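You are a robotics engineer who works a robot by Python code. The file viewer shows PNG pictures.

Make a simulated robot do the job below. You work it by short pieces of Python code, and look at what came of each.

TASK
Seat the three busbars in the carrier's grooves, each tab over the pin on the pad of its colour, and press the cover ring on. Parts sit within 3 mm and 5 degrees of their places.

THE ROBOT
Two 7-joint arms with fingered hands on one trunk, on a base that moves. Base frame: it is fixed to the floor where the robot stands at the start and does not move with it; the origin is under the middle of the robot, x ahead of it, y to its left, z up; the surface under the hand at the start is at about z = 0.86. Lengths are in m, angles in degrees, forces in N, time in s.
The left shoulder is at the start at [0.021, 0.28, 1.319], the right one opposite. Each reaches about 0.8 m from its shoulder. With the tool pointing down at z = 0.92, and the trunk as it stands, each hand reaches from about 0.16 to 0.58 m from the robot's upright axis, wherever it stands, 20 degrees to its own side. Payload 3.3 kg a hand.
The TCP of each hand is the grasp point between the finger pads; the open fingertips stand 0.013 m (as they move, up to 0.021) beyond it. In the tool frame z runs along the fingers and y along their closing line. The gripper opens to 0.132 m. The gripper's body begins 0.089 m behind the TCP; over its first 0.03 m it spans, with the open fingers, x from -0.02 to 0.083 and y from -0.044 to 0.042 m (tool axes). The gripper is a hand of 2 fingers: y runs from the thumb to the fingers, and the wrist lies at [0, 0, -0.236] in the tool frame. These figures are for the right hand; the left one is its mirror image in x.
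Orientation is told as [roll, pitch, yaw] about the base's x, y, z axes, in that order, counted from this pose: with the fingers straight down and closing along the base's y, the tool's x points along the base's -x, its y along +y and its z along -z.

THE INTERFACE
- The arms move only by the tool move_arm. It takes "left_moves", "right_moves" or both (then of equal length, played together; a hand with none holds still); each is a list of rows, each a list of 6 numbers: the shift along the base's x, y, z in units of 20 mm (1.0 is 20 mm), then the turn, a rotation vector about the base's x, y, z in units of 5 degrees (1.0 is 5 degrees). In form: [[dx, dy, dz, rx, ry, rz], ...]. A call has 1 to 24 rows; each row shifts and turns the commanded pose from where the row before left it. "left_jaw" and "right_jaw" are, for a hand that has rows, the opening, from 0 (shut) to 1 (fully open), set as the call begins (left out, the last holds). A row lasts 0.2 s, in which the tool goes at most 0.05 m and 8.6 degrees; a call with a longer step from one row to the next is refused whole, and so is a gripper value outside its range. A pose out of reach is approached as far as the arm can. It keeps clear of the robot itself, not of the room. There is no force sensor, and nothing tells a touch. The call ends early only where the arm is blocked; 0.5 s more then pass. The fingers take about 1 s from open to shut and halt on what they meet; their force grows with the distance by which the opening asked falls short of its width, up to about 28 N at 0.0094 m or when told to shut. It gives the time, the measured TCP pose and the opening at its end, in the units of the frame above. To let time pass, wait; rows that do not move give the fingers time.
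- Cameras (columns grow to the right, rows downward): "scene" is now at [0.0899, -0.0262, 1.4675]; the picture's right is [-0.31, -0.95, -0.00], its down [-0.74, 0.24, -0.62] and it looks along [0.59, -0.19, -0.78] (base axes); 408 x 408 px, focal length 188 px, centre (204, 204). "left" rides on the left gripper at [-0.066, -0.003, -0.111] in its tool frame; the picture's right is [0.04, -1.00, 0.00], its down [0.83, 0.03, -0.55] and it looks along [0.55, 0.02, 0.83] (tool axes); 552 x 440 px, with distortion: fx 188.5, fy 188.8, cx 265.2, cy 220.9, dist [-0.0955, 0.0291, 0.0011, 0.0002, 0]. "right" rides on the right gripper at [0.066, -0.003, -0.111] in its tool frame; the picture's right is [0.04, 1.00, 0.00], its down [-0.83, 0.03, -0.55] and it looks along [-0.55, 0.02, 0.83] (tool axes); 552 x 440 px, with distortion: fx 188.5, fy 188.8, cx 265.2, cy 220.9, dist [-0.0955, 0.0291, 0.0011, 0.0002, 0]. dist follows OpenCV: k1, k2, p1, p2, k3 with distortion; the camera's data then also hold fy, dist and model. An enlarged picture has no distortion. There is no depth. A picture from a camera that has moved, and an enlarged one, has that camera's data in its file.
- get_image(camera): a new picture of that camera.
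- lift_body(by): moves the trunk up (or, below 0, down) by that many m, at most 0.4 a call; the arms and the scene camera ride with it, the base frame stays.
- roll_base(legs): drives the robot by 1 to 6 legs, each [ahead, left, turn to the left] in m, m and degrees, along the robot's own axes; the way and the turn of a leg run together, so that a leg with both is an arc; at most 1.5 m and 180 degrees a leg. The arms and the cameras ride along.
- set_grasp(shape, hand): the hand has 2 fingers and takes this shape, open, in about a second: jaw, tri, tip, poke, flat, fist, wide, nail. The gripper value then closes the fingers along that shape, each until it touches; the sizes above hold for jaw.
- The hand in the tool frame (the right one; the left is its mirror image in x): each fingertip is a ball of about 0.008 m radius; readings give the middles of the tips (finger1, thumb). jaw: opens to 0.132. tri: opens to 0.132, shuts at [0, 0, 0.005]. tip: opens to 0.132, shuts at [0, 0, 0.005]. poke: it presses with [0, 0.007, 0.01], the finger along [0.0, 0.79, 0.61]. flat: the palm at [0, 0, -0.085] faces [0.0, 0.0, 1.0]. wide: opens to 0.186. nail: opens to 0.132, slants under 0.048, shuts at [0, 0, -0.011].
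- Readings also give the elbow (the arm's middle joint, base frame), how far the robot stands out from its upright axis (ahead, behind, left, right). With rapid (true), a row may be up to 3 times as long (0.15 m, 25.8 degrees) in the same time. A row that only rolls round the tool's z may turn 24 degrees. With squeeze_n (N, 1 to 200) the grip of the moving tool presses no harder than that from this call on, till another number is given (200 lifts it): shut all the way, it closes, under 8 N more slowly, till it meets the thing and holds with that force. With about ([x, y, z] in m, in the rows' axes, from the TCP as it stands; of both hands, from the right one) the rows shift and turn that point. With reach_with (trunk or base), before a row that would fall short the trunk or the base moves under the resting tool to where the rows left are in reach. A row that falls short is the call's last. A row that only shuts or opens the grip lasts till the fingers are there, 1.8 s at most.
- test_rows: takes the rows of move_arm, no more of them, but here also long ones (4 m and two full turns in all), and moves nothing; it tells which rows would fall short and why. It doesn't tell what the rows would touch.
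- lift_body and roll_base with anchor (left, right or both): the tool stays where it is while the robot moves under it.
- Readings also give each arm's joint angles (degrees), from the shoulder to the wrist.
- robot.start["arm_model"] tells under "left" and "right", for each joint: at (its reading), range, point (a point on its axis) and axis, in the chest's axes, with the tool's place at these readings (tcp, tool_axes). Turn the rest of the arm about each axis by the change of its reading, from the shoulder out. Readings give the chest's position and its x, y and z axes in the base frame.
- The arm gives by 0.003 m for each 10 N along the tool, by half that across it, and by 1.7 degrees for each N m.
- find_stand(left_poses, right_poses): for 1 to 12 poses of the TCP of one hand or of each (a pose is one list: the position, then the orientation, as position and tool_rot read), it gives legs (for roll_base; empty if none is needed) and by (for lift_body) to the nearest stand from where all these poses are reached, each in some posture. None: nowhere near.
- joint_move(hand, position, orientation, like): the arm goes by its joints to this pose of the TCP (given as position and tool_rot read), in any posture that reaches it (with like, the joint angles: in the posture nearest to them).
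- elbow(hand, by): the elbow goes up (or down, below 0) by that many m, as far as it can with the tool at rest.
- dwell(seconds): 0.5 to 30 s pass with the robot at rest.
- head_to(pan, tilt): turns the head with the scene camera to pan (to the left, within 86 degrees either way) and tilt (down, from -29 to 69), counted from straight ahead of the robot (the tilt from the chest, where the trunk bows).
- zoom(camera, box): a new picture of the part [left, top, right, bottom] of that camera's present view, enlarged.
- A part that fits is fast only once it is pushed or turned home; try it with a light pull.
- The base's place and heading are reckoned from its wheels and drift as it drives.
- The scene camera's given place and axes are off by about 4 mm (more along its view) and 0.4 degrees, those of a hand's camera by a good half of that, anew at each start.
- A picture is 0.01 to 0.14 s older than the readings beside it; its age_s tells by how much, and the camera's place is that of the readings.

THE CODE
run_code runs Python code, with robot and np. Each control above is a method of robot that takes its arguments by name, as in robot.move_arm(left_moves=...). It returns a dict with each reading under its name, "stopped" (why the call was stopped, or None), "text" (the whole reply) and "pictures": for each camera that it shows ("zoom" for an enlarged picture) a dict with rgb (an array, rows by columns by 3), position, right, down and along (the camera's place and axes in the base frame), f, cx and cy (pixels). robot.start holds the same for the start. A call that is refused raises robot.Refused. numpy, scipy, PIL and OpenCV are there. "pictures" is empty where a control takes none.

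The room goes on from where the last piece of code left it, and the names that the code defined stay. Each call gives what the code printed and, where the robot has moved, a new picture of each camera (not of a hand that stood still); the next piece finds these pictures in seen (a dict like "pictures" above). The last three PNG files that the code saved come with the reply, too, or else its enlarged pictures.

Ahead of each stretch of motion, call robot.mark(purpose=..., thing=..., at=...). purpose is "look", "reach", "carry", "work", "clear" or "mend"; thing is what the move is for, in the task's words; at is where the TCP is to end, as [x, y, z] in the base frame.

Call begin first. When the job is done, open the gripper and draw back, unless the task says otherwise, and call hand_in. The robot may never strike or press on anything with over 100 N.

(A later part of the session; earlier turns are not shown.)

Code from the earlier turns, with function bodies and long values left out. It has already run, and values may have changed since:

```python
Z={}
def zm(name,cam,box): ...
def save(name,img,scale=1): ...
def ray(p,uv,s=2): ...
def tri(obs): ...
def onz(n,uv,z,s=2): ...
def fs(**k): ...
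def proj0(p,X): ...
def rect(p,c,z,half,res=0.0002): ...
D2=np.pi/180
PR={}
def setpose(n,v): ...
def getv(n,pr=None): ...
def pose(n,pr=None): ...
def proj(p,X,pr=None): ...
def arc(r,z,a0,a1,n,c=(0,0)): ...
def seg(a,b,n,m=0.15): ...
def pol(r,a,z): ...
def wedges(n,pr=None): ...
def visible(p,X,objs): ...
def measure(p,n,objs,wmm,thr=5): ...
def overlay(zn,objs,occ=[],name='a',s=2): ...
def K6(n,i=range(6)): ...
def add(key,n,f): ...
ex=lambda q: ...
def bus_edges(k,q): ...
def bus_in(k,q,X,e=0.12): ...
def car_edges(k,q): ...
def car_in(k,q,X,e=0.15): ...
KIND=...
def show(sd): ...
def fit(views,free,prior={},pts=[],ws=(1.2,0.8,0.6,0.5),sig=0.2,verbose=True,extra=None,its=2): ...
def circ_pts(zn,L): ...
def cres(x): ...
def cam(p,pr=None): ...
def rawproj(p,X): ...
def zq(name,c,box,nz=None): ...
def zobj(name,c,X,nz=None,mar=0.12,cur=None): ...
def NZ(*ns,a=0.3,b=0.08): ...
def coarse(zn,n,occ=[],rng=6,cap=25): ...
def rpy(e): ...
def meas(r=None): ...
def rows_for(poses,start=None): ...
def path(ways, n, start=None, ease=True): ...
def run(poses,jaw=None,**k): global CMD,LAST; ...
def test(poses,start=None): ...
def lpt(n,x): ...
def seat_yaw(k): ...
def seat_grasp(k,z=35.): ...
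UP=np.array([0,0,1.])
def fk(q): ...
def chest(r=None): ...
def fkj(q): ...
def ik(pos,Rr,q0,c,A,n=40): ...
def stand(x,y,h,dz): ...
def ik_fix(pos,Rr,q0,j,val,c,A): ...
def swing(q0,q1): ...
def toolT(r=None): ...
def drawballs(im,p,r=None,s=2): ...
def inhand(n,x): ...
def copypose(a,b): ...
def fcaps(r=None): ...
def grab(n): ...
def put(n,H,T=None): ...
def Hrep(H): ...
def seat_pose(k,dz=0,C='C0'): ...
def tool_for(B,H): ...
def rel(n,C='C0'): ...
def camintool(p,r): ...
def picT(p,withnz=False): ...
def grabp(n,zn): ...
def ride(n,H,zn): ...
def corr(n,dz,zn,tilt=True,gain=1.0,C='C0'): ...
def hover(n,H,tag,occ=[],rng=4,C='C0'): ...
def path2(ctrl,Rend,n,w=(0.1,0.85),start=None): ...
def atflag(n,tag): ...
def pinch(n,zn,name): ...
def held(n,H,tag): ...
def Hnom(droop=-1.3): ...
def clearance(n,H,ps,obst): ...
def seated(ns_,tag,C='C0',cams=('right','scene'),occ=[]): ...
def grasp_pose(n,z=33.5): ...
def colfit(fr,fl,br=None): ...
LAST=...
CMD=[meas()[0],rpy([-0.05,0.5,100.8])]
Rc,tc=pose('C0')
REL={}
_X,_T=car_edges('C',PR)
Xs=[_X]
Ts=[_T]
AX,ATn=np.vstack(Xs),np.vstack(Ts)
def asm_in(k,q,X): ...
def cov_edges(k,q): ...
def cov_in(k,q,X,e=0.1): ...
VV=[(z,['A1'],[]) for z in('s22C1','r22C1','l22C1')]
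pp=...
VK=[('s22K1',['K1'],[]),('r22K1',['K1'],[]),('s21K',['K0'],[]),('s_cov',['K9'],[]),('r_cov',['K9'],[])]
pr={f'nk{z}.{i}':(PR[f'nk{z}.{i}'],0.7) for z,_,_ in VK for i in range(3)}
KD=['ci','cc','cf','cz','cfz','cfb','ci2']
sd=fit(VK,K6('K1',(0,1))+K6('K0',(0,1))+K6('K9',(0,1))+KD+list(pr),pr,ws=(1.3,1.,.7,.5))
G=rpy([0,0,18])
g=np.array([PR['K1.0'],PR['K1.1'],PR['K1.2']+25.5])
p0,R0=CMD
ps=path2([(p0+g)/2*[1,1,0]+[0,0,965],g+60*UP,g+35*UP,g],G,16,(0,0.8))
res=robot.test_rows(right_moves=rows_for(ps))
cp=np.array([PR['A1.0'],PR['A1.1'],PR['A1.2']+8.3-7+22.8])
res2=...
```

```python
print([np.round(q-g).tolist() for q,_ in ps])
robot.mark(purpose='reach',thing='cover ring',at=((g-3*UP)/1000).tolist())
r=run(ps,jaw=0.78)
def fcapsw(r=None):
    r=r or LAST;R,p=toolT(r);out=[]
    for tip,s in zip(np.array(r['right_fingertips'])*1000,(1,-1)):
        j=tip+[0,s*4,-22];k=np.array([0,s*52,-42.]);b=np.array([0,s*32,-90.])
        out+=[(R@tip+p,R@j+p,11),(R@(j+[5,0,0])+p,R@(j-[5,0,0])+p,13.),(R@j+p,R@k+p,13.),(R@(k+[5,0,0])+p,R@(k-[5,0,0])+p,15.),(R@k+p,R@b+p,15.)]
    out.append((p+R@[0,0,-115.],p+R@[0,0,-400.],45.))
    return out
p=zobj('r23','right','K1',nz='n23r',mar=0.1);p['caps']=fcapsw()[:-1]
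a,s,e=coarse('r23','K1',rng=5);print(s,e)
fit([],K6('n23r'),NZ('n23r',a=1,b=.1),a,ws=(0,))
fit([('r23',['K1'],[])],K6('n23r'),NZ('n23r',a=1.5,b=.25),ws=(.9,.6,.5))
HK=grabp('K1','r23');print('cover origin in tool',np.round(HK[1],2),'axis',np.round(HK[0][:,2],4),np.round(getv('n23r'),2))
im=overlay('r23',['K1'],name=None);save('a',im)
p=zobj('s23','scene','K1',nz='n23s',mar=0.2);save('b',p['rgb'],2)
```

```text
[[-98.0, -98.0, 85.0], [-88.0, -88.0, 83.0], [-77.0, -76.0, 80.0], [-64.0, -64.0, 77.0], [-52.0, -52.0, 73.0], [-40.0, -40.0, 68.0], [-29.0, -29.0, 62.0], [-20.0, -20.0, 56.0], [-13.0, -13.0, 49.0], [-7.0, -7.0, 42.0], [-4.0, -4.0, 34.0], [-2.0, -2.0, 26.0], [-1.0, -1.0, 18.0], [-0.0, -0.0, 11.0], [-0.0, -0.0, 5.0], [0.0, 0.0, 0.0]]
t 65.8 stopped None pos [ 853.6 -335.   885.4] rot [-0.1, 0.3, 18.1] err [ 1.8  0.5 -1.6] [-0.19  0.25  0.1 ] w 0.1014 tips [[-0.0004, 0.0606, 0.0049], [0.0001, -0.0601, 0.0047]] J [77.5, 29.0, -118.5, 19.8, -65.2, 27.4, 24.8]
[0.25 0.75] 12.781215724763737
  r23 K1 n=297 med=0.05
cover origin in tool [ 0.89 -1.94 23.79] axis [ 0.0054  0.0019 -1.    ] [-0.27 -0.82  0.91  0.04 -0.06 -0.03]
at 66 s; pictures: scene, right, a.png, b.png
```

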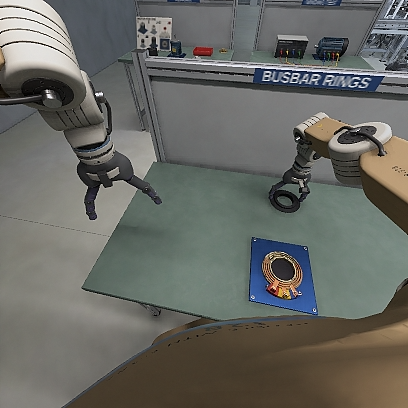

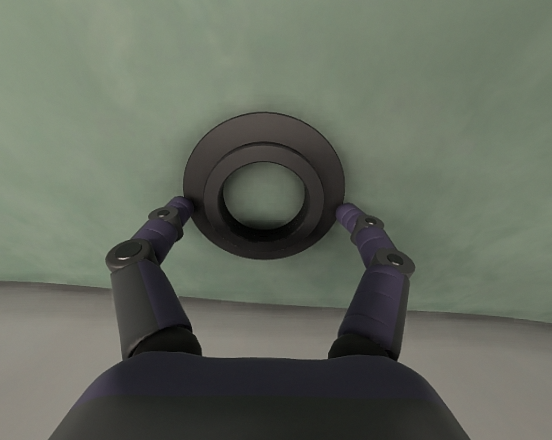

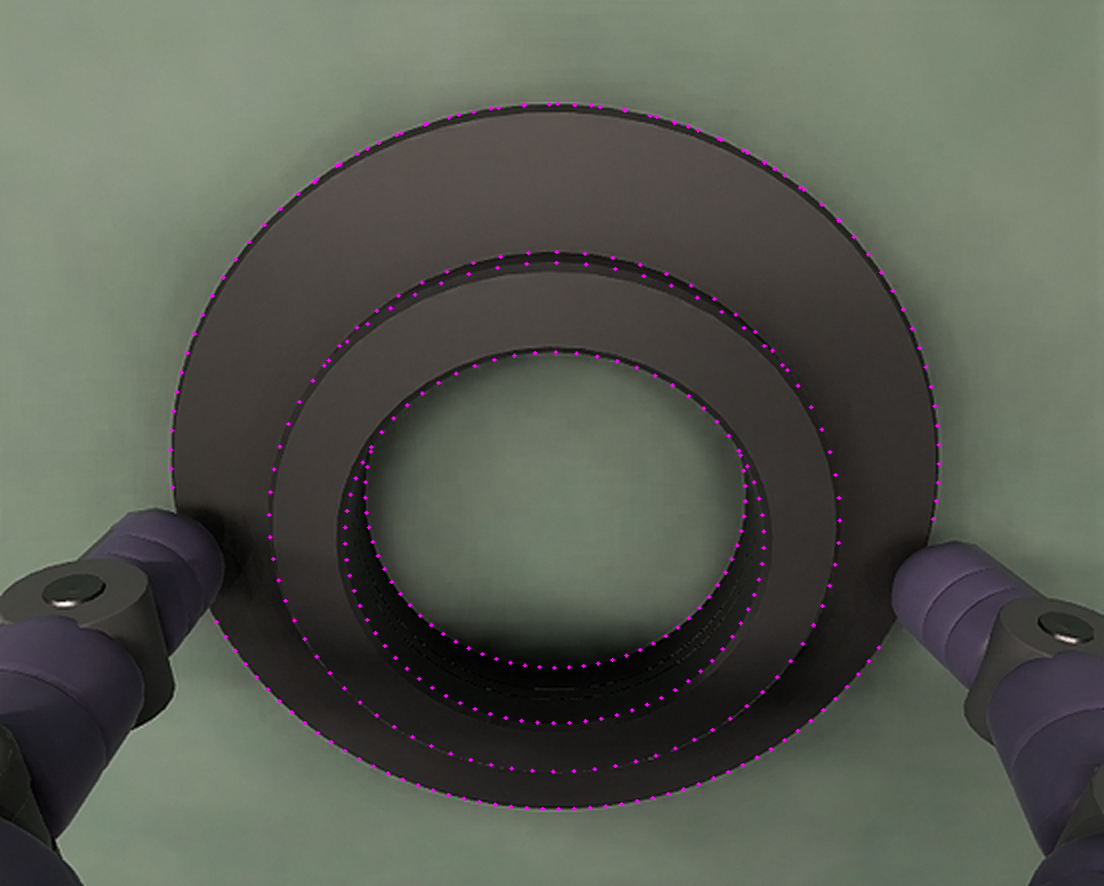

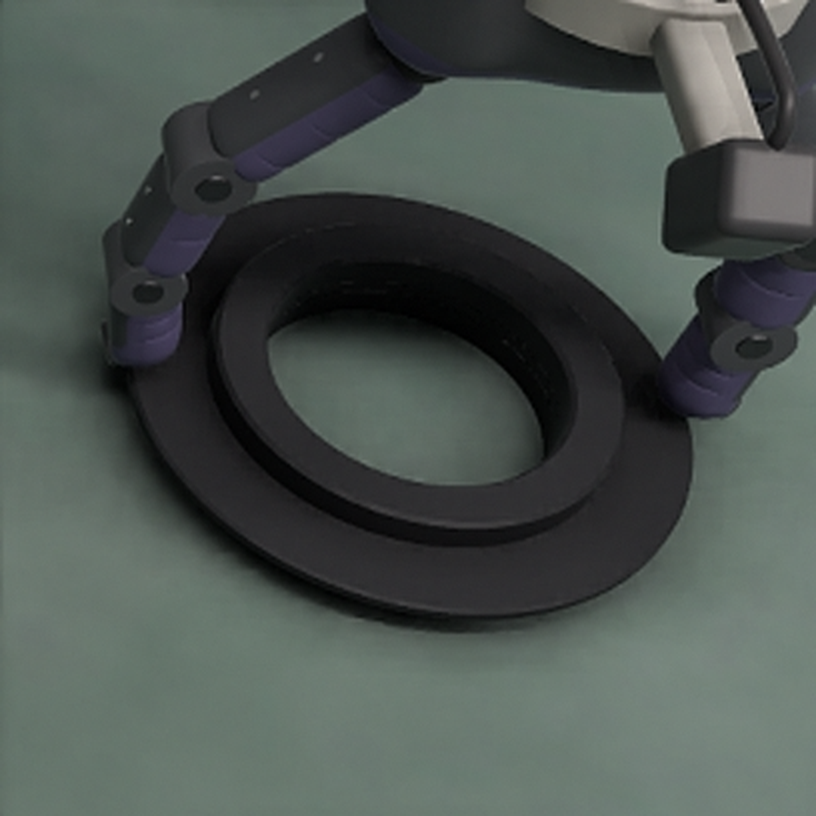

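```python
R,t=picT(Z['r23']);d=R@[HK[1][0],HK[1][1]-0.2,1.4];print(d)
r=run([(CMD[0]+d,CMD[1])])
r=run([(CMD[0],CMD[1])],jaw=0)
def heldK(H,tag,occ=[]):
    cur=robot.get_image(camera='right')['pictures']['right'];put('K2',H,picT(cur))
    p=zobj('r'+tag,'right','K2',cur=cur,mar=0.1);p['caps']=fcapsw()[:-1]
    a,s,e=coarse('r'+tag,'K2',rng=4);print(s,e)
    fit([],K6('K2',(0,1,2)),{'K2.2':(PR['K2.2'],.3)},a,ws=(0,))
    sd=fit([('r'+tag,['K2'],occ)],K6('K2',range(5)),{},ws=(1.2,.9,.6,.5))
    H=grabp('K2','r'+tag);print('cover origin in tool',np.round(H[1],2),'axis (deg)',np.round(H[0][:2,2]/D2,2),np.round(list(sd.values()),2));overlay('r'+tag,['K2'],occ,name='a');return H
HK=heldK((HK[0],np.array([0,0,22.5])),'24')
p=zobj('s24','scene','K1',nz='n24s',mar=0.2);save('b',p['rgb'],2)
```

```text
[-0.19399368 -2.31115745 -1.40232725]
t 66.4 stopped None pos [ 854.2 -335.1  883.8] rot [-0.1, 0.3, 18.1] err [ 2.6  2.7 -1.8] [-0.19  0.25  0.1 ] w 0.1014 tips [[-0.0004, 0.0606, 0.0049], [0.0001, -0.0601, 0.0047]] J [77.2, 29.2, -118.4, 19.8, -65.0, 27.4, 24.7]
t 68.1 stopped None pos [ 855.  -336.7  888.4] rot [0.0, 0.1, 18.1] err [3.4 1.1 2.8] [-0.03  0.1   0.1 ] w 0.0638 tips [[-0.0005, 0.0372, 0.004], [-0.0001, -0.0436, 0.0036]] J [77.7, 29.3, -118.5, 19.8, -65.2, 27.5, 24.6]
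[-4.  -3.5] 6.639997939839644
  r24 K2 n=268 med=0.05
cover origin in tool [ 1.76 -6.25 26.73] axis (deg) [0.08 0.12] [0.05 0.04 0.11 0.16 0.13]
at 68 s; pictures: scene, right, a.png, b.png
```

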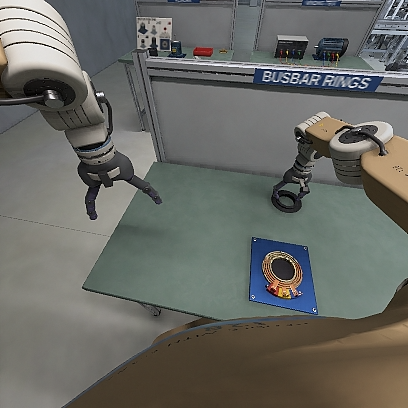

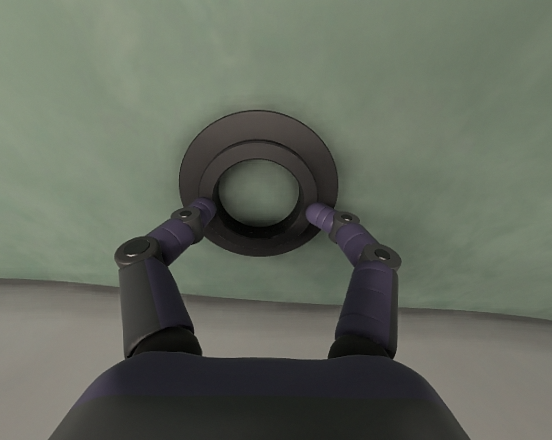

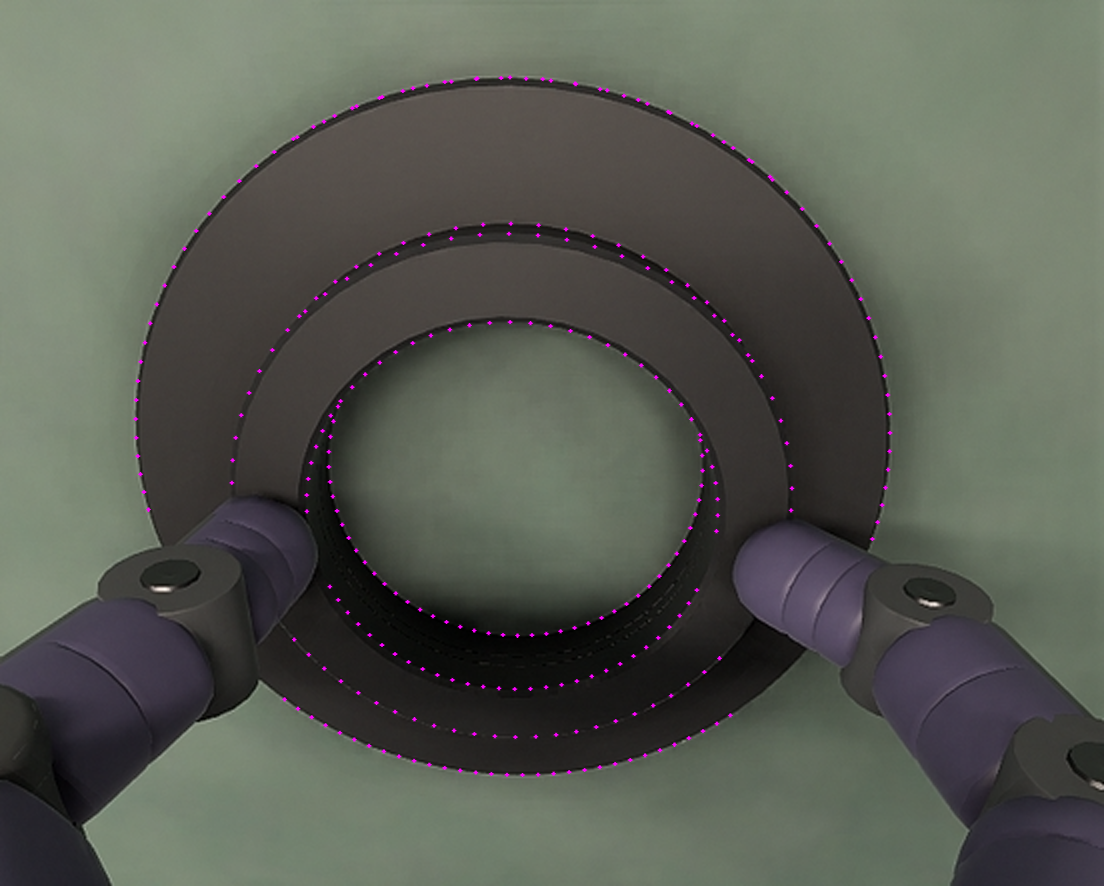

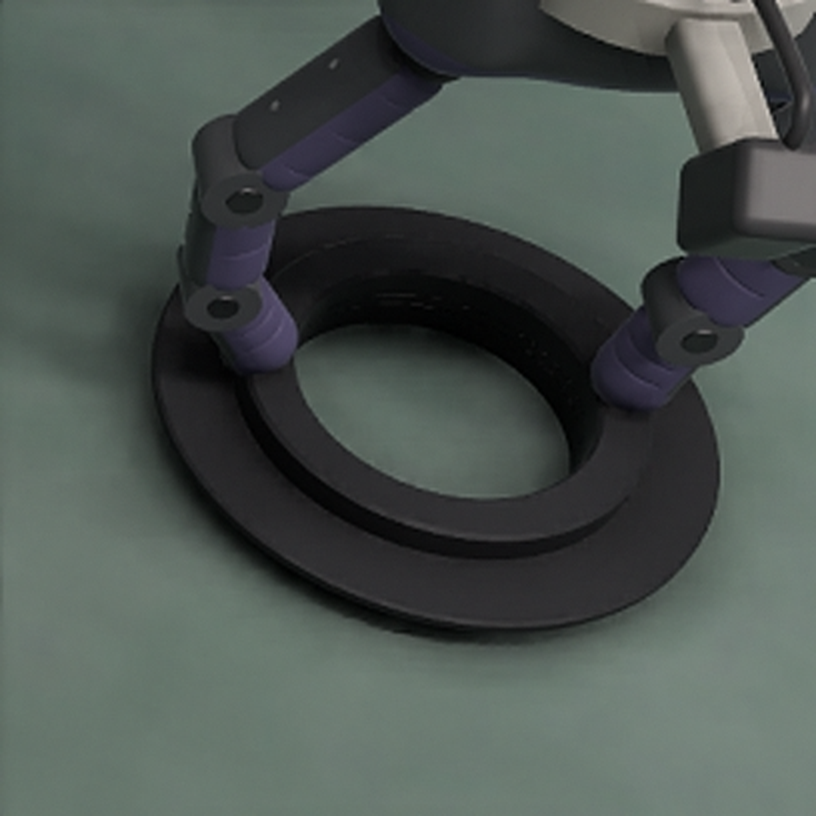

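```python
print(LAST['text'])
copypose('K2','K1');PR['K1.3']=PR['K1.4']=0;print(np.round(getv('K1'),1))
R,t=picT(Z['r24']);d=R@[HK[1][0],HK[1][1]+0.3,0];d[2]=0;print(d)
robot.mark(purpose='mend',thing='cover ring',at=((CMD[0]+d-2*UP)/1000).tolist())
p0=CMD[0].copy()
r=run([(p0+5*UP,G),(p0+7*UP+0.3*d,G),(p0+6*UP+0.8*d,G),(p0+3*UP+d,G),(p0+d,G),(p0+d-1.5*UP,G)],jaw=0.725)
HK=heldK((HK[0],np.array([0,0,22.])),'25')
p=zobj('s25','scene','K1',nz='n25s',mar=0.2);save('b',p['rgb'],2)
```

```text
clock: 68.1
left_position: [0.4268, 0.0366, 1.118]
left_tool_rot: [0.1, 0.2, 43.0]
left_gripper_width: 0.1323
left_shape: jaw
left_fingertips: [[-0.0001, 0.0748, 0.0043], [0.0009, -0.0748, 0.0045]]
left_joint angles: [122.0, -3.6, -116.7, 81.2, -66.4, 35.5, -95.3]
left_elbow: [0.2122, 0.0729, 1.4638]
right_position: [0.855, -0.3367, 0.8884]
right_tool_rot: [0.0, 0.1, 18.1]
right_gripper_width: 0.0638
right_shape: jaw
right_fingertips: [[-0.0005, 0.0372, 0.004], [-0.0001, -0.0436, 0.0036]]
right_joint angles: [77.7, 29.3, -118.5, 19.8, -65.2, 27.5, 24.6]
right_elbow: [0.6537, -0.388, 1.2502]
right joints allow a turn about the tool's z of: [150.0, -220.0]
trunk travel left (down, up): [-0.603, 0.157]
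robot x, y, heading: [0.1763, -0.2848, 43.1]
stands out: [0.501, 0.292, 0.338, 0.57]
chest position: [0.1807, -0.2828, 1.3204]
chest axes: [[0.7304, 0.683, -0.0083], [-0.683, 0.7304, 0.0007], [0.0065, 0.0051, 1.0]]
head pan, tilt: [-18.2, 51.1]
[ 8.526e+02 -3.410e+02  8.619e+02  0.000e+00  0.000e+00 -1.000e-01]
[ 0.16605253 -6.20148303  0.        ]
t 69.5 stopped None pos [ 853.7 -343.6  883. ] rot [0.0, 0.2, 18.1] err [ 1.9  0.4 -1.1] [-0.06  0.19  0.1 ] w 0.0968 tips [[-0.0004, 0.0576, 0.0046], [0.0005, -0.0576, 0.0052]] J [76.9, 30.7, -115.4, 20.6, -65.9, 24.9, 22.8]
[0.75 1.25] 14.19644300485182
  r25 K2 n=298 med=0.06
cover origin in tool [-0.99  0.8  21.44] axis (deg) [0.27 0.48] [0.05 0.04 0.1  0.13 0.12]
at 70 s; pictures: scene, right, a.png, b.png
```

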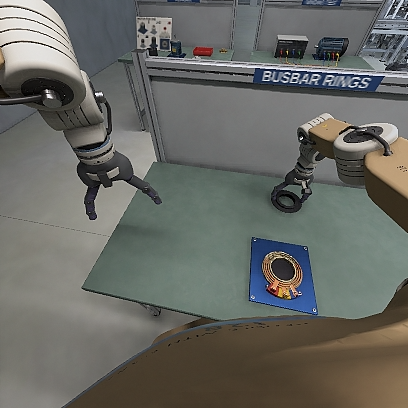

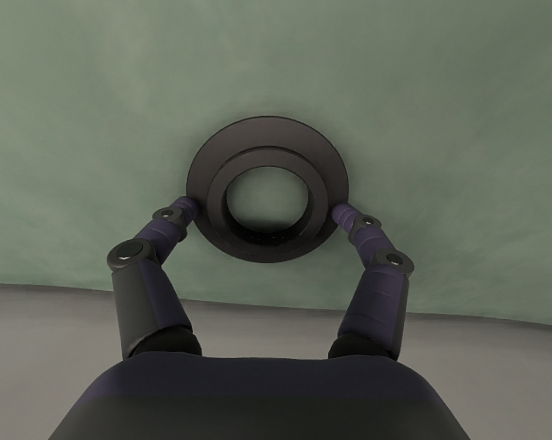

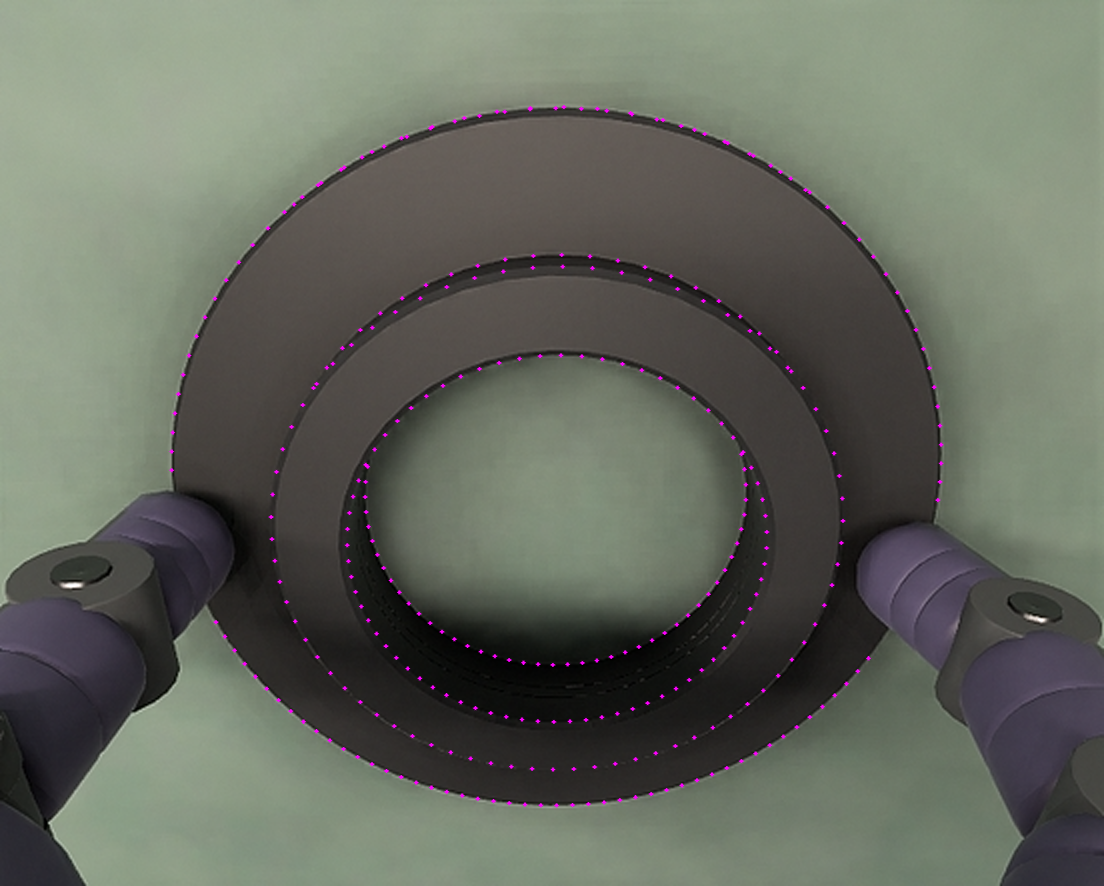

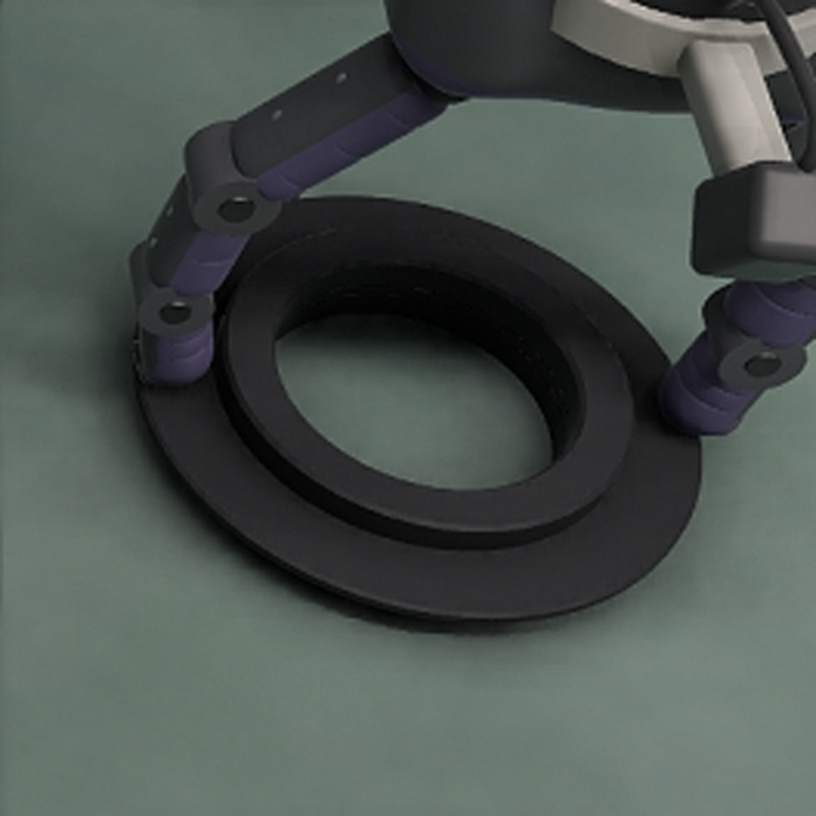

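```python
robot.mark(purpose='reach',thing='cover ring',at=((CMD[0]-0.7*UP)/1000).tolist())
r=run([(CMD[0]-0.7*UP,G)]+[(CMD[0]-0.7*UP,G)]*3,jaw=0,squeeze_n=6)
print(r['text'][-600:])
HK=heldK(HK,'26')
p=zobj('s26','scene','K1',nz='n26s',mar=0.2);save('b',p['rgb'],2)
```

```text
t 70.8 stopped None pos [ 854.4 -342.3  883.7] rot [0.3, 0.1, 18.1] err [2.6 1.7 0.3] [0.25 0.19 0.1 ] w 0.0857 tips [[-0.0002, 0.0489, 0.0052], [0.0005, -0.0576, 0.0052]] J [76.9, 30.5, -116.5, 20.2, -65.3, 26.2, 23.3]
_rot: [0.3, 0.1, 18.1]
right_gripper_width: 0.0857
right_shape: jaw
right_fingertips: [[-0.0002, 0.0489, 0.0052], [0.0005, -0.0576, 0.0052]]
right_joint angles: [76.9, 30.5, -116.5, 20.2, -65.3, 26.2, 23.3]
right_elbow: [0.652, -0.3978, 1.2502]
right joints allow a turn about the tool's z of: [150.0, -220.0]
trunk travel left (down, up): [-0.603, 0.157]
robot x, y, heading: [0.1763, -0.2848, 43.1]
stands out: [0.497, 0.292, 0.337, 0.578]
chest position: [0.1824, -0.2841, 1.3212]
chest axes: [[0.7304, 0.683, -0.0087], [-0.683, 0.7304, 0.0013], [0.0072, 0.005, 1.0]]
head pan, tilt: [-18.2, 51.1]
[-3.25 -0.25] 12.715098253284355
  r26 K2 n=286 med=0.05
cover origin in tool [-0.65 -2.82 21.28] axis (deg) [0.24 0.71] [0.05 0.04 0.1  0.14 0.12]
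at 71 s; pictures: scene, right, a.png, b.png
```

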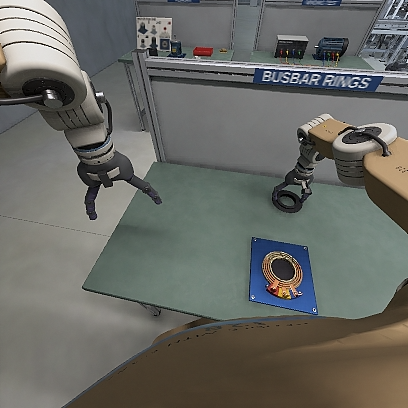

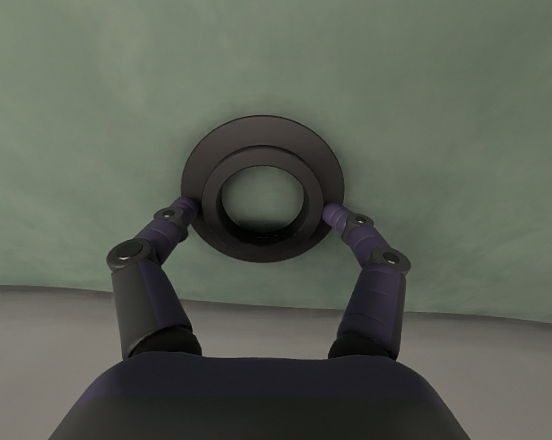

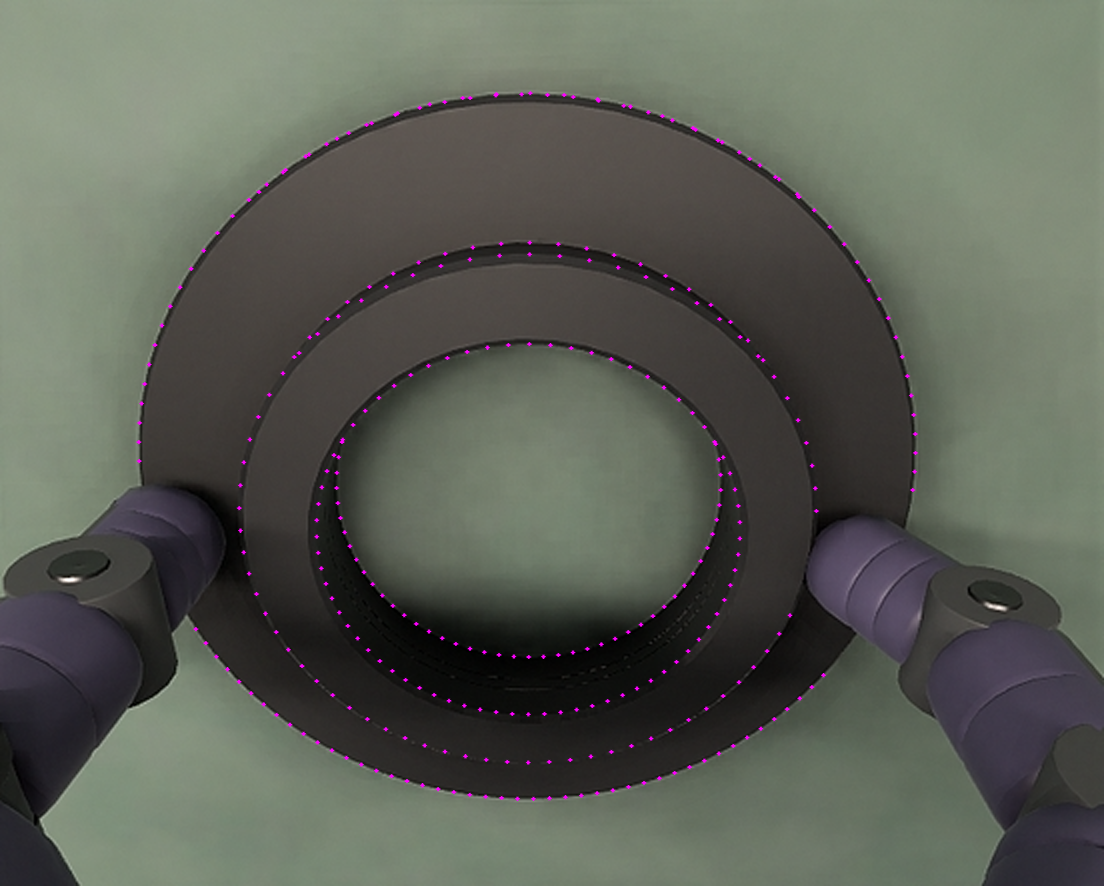

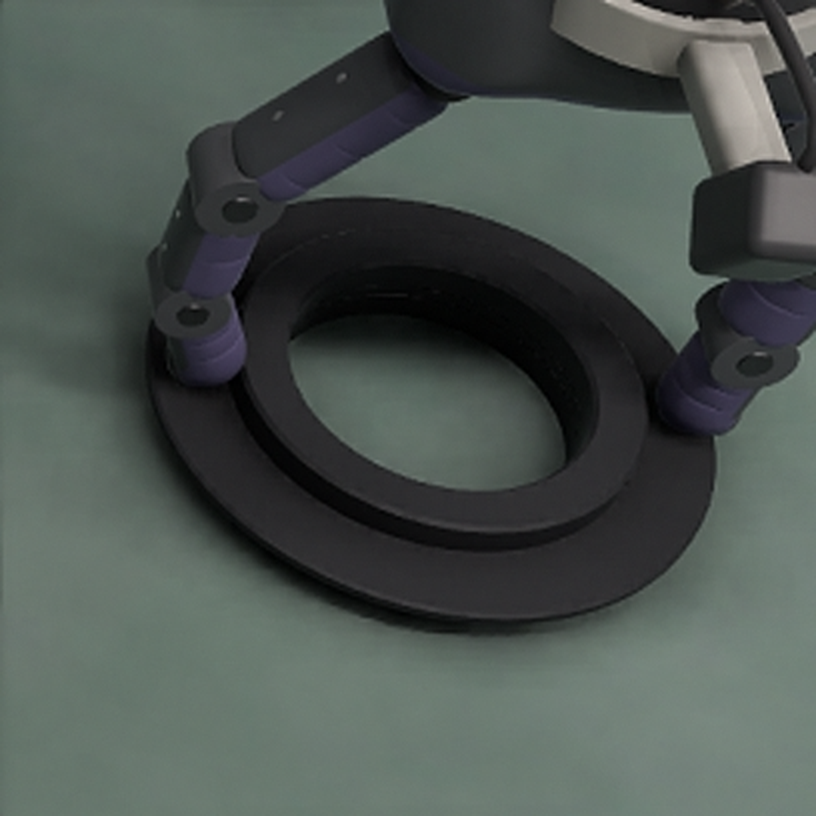

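```python
q=CMD[0]+1.0*UP
r=run([(q,G)]*5)
HK=heldK(HK,'27')
p=zobj('s27','scene','K1',nz='n27s',mar=0.2);save('b',p['rgb'],2)
```

```text
t 72.0 stopped None pos [ 854.3 -342.7  884.2] rot [0.2, 0.1, 18.1] err [ 2.5  1.3 -0.2] [0.16 0.16 0.1 ] w 0.0799 tips [[-0.0001, 0.0473, 0.005], [0.0002, -0.0531, 0.0049]] J [76.9, 30.8, -115.1, 20.6, -65.9, 24.8, 22.8]
[-1.  0.] 14.119891307099715
  r27 K2 n=288 med=0.06
cover origin in tool [-0.84 -3.78 21.84] axis (deg) [0.24 0.44] [0.05 0.04 0.1  0.14 0.12]
at 72 s; pictures: scene, right, a.png, b.png
```

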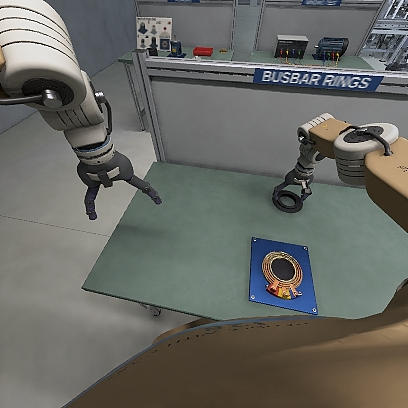

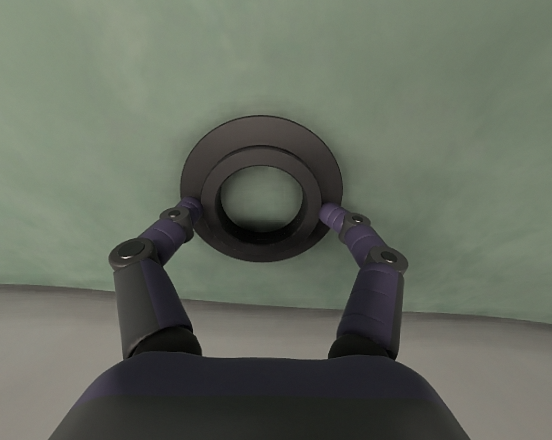

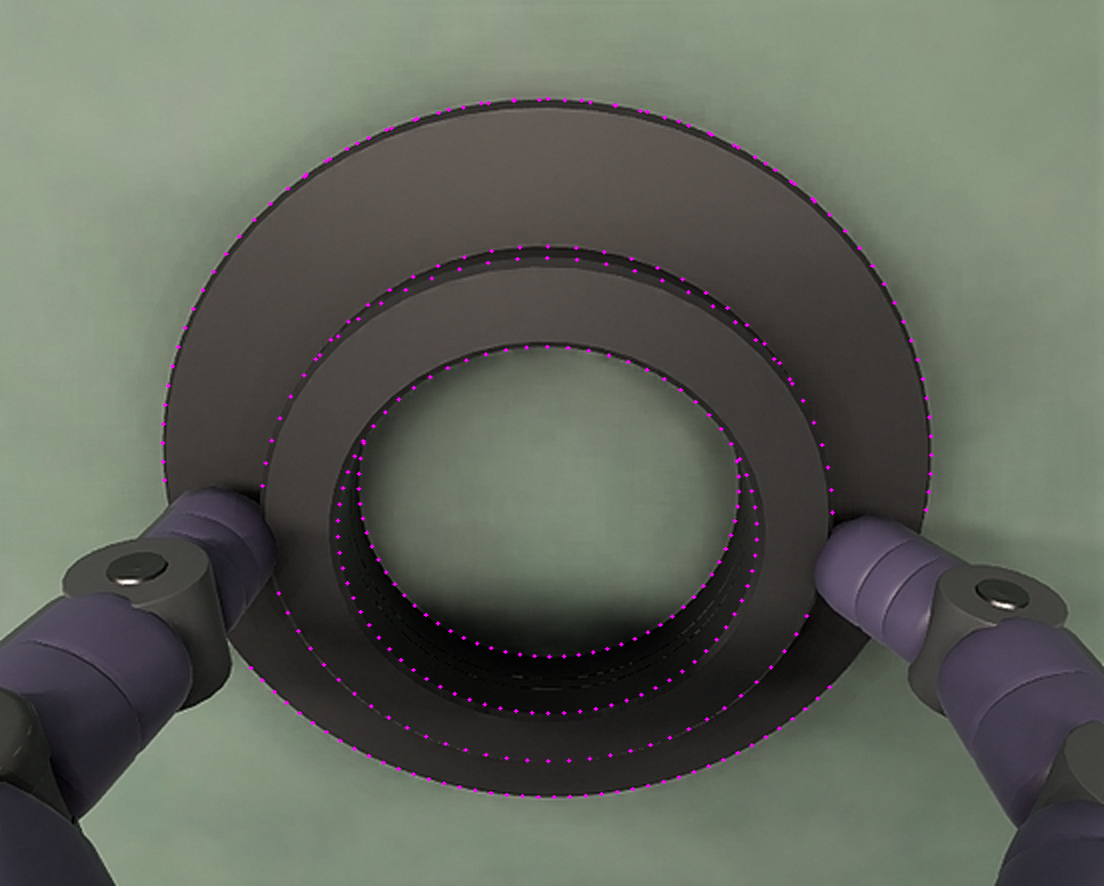

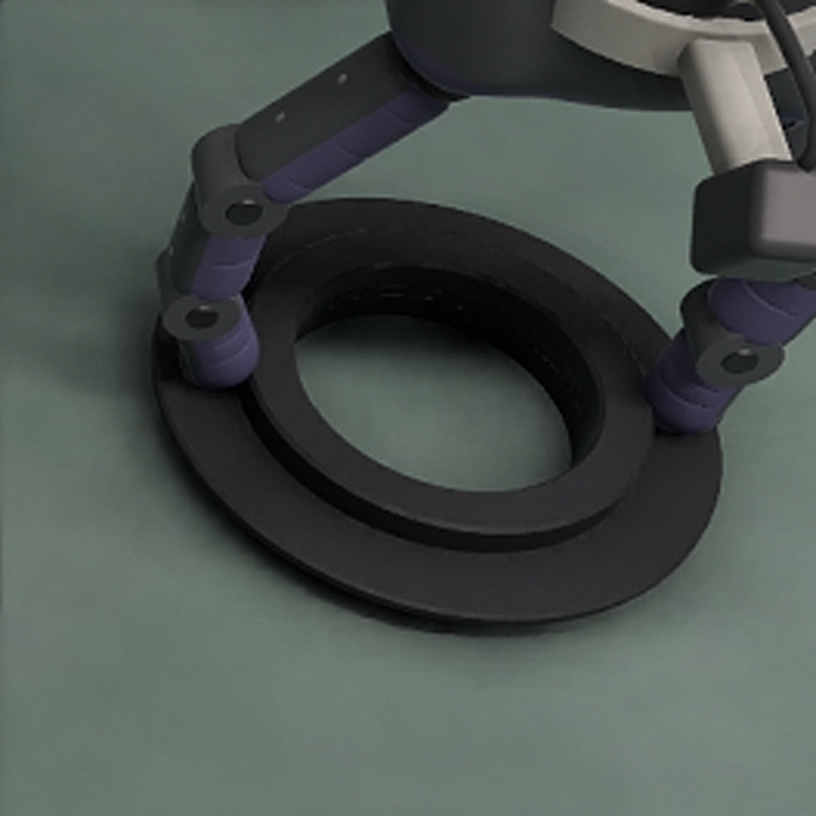

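```python
robot.mark(purpose='carry',thing='cover ring',at=(cp/1000).tolist())
r=run(path([(CMD[0]+15*UP,G)],4))
HK=heldK(HK,'28');print(np.round(getv('K2'),2))
p=zobj('s28','scene','K2',nz='n28s',mar=0.2);save('b',p['rgb'],2)
```

```text
t 73.4 stopped None pos [ 852.8 -343.   897.9] rot [0.1, 0.2, 18.0] err [ 1.   1.  -1.5] [ 0.03  0.22 -0.  ] w 0.0457 tips [[-0.0001, 0.0261, 0.0045], [-0.0003, -0.035, 0.0049]] J [79.4, 34.7, -111.1, 28.2, -68.2, 19.0, 23.8]
[ 3.75 -1.  ] 5.61830529562221
  r28 K2 n=119 med=0.20
cover origin in tool [-0.82  0.5  25.62] axis (deg) [2.03 2.85] [0.09 0.13 0.25 0.43 0.33]
[ 8.5070e+02 -3.4207e+02  8.7162e+02 -2.1400e+00 -2.6000e+00  1.0000e-02]
at 75 s; pictures: scene, right, a.png, b.png
```

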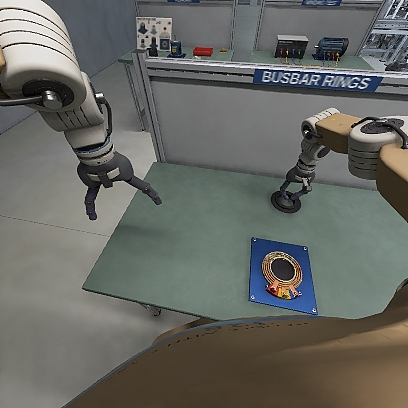

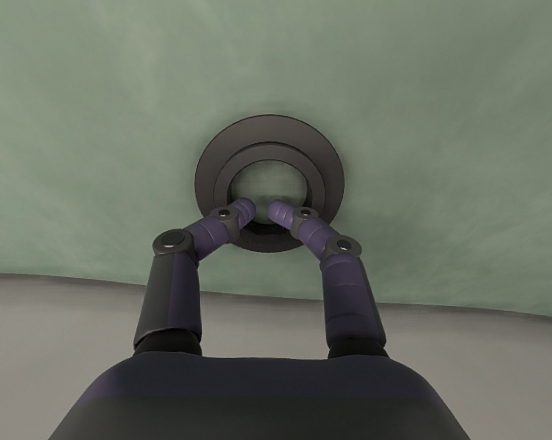

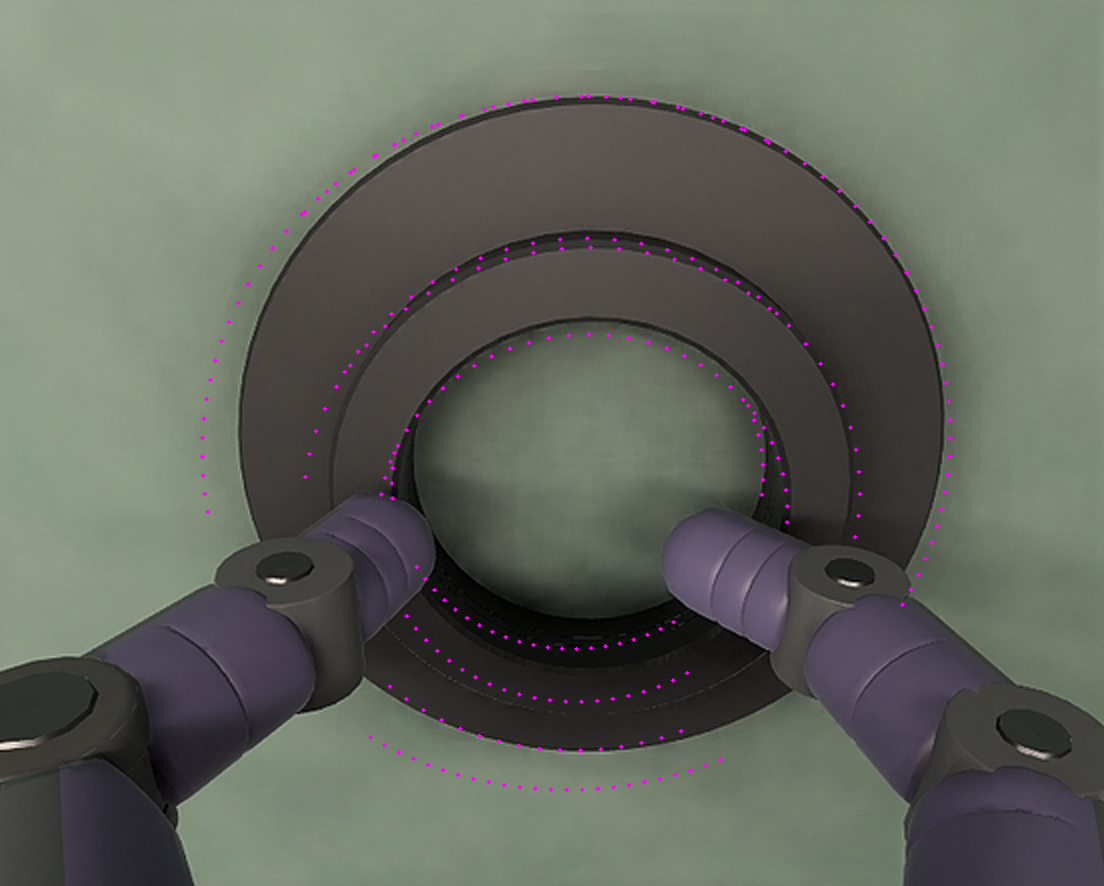

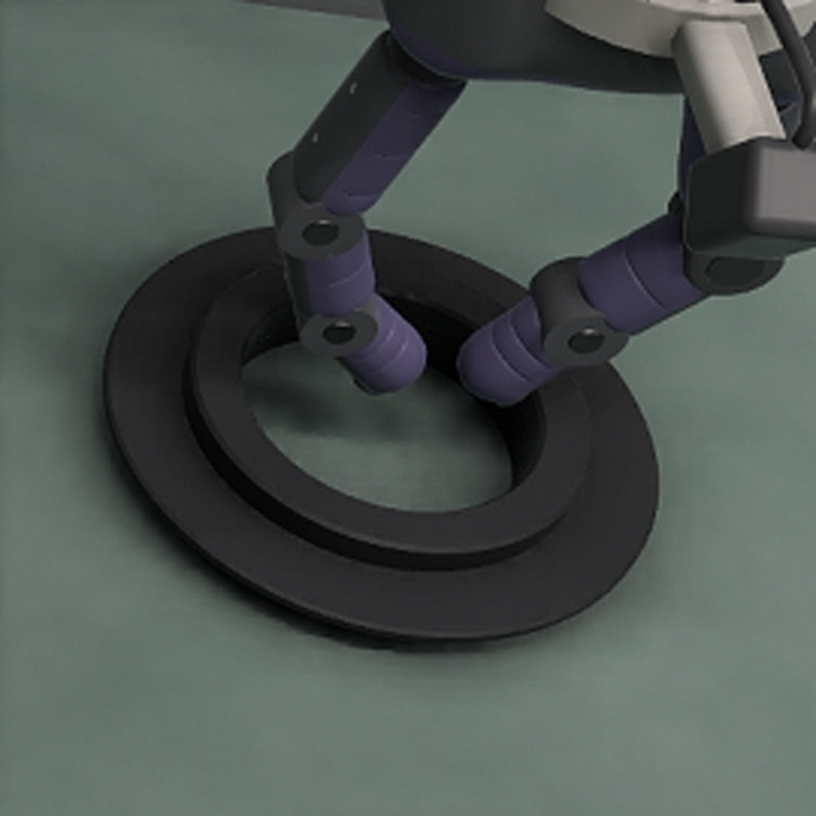

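```python
setpose('K2',[851,-342,861.9,0,0,0])
p=zobj('r29','right','K2',mar=0.15);p['caps']=fcaps()[:-1]
a,s,e=coarse('r29','K2',rng=10);print(s,e)
fit([],K6('K2',(0,1)),{},a,ws=(0,))
sd=fit([('r29',['K2'],[])],K6('K2',range(5)),{},ws=(1.2,.9,.6,.5));show(sd)
HK=grabp('K2','r29');print(np.round(HK[1],2));overlay('r29',['K2'],name='a');
c,A=chest();q=np.array(LAST['right_joint angles'])
for dz in(0,-0.04,-0.06):
    print(dz,ik([PR['K2.0'],PR['K2.1'],874],G,q,c+[0,0,dz],A,80)[:3])
for dz in(-0.05,0,0.03,0.06):
    print(dz,[ (np.round(x[0]).tolist(),round(x[1],1)) for x in (ik(cp+[0,0,h],G,q,c+[0,0,dz],A,80) for h in(-10,40))])
```

```text
[ 2.   -0.25] 14.135224971677822
  r29 K2 n=239 med=0.05
K2.0 850.24+-0.05; K2.1 -340.23+-0.05; K2.2 861.55+-0.12; K2.3 -0.01+-0.19; K2.4 -0.05+-0.14
[-0.99  2.4  35.69]
0 (array([  77.23455517,   30.62818956, -124.2845782 ,   25.44271156,
        -58.53450822,   29.8212467 ,   32.04651085]), np.float64(0.08478693458746422), np.float64(22.715421800829972))
-0.04 (array([  85.89188363,   37.00675084, -123.78490673,   39.81154188,
        -61.99914283,   24.56139768,   35.19381735]), np.float64(0.01811494236711947), np.float64(22.000857168455475))
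-0.06 (array([  89.76398294,   38.68536864, -124.79655081,   44.06251463,
        -63.61674536,   24.0763728 ,   36.33021993]), np.float64(0.025872258783640086), np.float64(20.383254643076093))
-0.05 [([99.0, 54.0, -127.0, 142.0, -66.0, -20.0, 107.0], np.float64(0.1)), ([114.0, 55.0, -129.0, 144.0, -68.0, -9.0, 113.0], np.float64(30.5))]
0 [([85.0, 54.0, -124.0, 133.0, -62.0, -27.0, 98.0], np.float64(0.1)), ([99.0, 54.0, -127.0, 142.0, -66.0, -20.0, 107.0], np.float64(0.1))]
0.03 [([77.0, 54.0, -121.0, 128.0, -60.0, -31.0, 92.0], np.float64(0.0)), ([91.0, 54.0, -125.0, 137.0, -64.0, -25.0, 102.0], np.float64(0.1))]
0.06 [([65.0, 55.0, -111.0, 121.0, -59.0, -33.0, 85.0], np.float64(0.0)), ([83.0, 54.0, -123.0, 132.0, -61.0, -29.0, 97.0], np.float64(0.1))]
at 75 s; pictures: a.png
```

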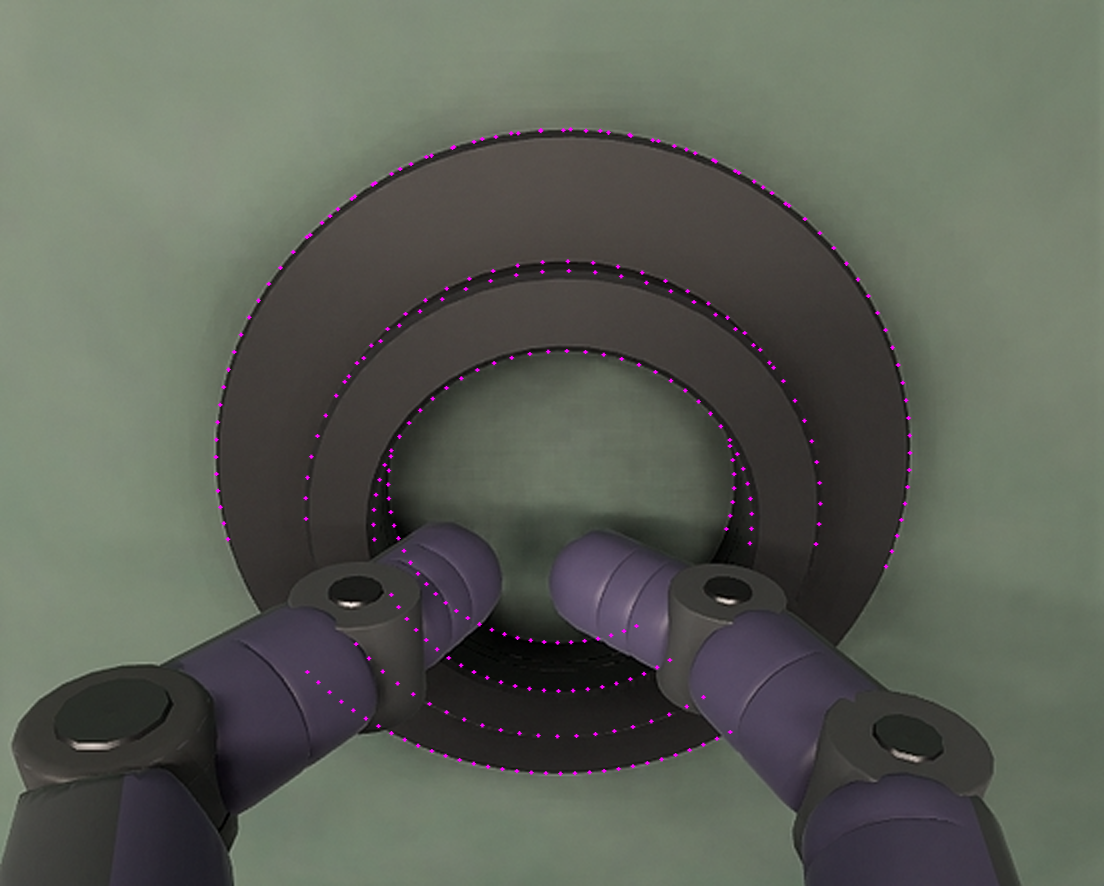

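```python
R,t=picT(Z['r29']);d=R@[HK[1][0],HK[1][1],0];d[2]=0;print(d)
robot.mark(purpose='mend',thing='cover ring',at=[PR['K2.0']/1000,PR['K2.1']/1000,0.874])
p0=CMD[0].copy()
r=run([(p0+d*0.3+2*UP,G),(p0+d*0.6+2*UP,G),(p0+d+1*UP,G),(p0+d,G),(p0+d,G)],jaw=1.0,squeeze_n=200)
if r['right_gripper_width']>0.128:
    r=robot.lift_body(by=-0.02);LAST=r;print(r['text'])
    CMD=[CMD[0]-20*UP,G]
    HK=heldK((HK[0],np.array([0,0,15.5])),'30')
    p=zobj('s30','scene','K2',nz='n30s',mar=0.25);save('b',p['rgb'],2)
```

```text
[0.19607789 2.58845359 0.        ]
t 76.2 stopped None pos [ 854.3 -340.1  897.5] rot [0.1, 0.2, 18.0] err [ 2.3  1.3 -1.9] [ 0.03  0.22 -0.  ] w 0.131 tips [[0.0001, 0.0743, 0.0052], [0.0002, -0.0732, 0.0036]] J [79.3, 33.2, -112.8, 25.8, -67.9, 21.0, 23.7]
clock: 77.2
left_position: [0.4273, 0.0378, 1.0998]
left_tool_rot: [0.1, 0.2, 43.0]
left_gripper_width: 0.1323
left_shape: jaw
left_fingertips: [[-0.0001, 0.0748, 0.0043], [0.0009, -0.0748, 0.0045]]
left_joint angles: [120.4, -2.9, -114.1, 80.9, -69.4, 33.4, -96.5]
left_elbow: [0.2156, 0.0786, 1.4387]
right_position: [0.8539, -0.3401, 0.8774]
right_tool_rot: [0.1, 0.2, 18.0]
right_gripper_width: 0.1309
right_shape: jaw
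right_fingertips: [[0.0001, 0.0743, 0.0052], [0.0002, -0.0732, 0.0036]]
right_joint angles: [78.6, 32.5, -111.1, 23.6, -68.7, 20.4, 21.8]
right_elbow: [0.6568, -0.4019, 1.2428]
trunk travel left (down, up): [-0.583, 0.177]
robot x, y, heading: [0.1763, -0.2848, 43.1]
stands out: [0.5, 0.292, 0.336, 0.582]
chest position: [0.1834, -0.2842, 1.3036]
chest axes: [[0.7304, 0.683, -0.0104], [-0.683, 0.7304, 0.0018], [0.0088, 0.0058, 0.9999]]
head pan, tilt: [-18.2, 51.1]
[ 0.  -0.5] 15.073085797499386
  r30 K2 n=305 med=0.06
cover origin in tool [ 4.700e-01 -1.000e-02  1.573e+01] axis (deg) [0.28 0.08] [0.05 0.04 0.09 0.13 0.12]
at 77 s; pictures: scene, right, left, a.png, b.png
```

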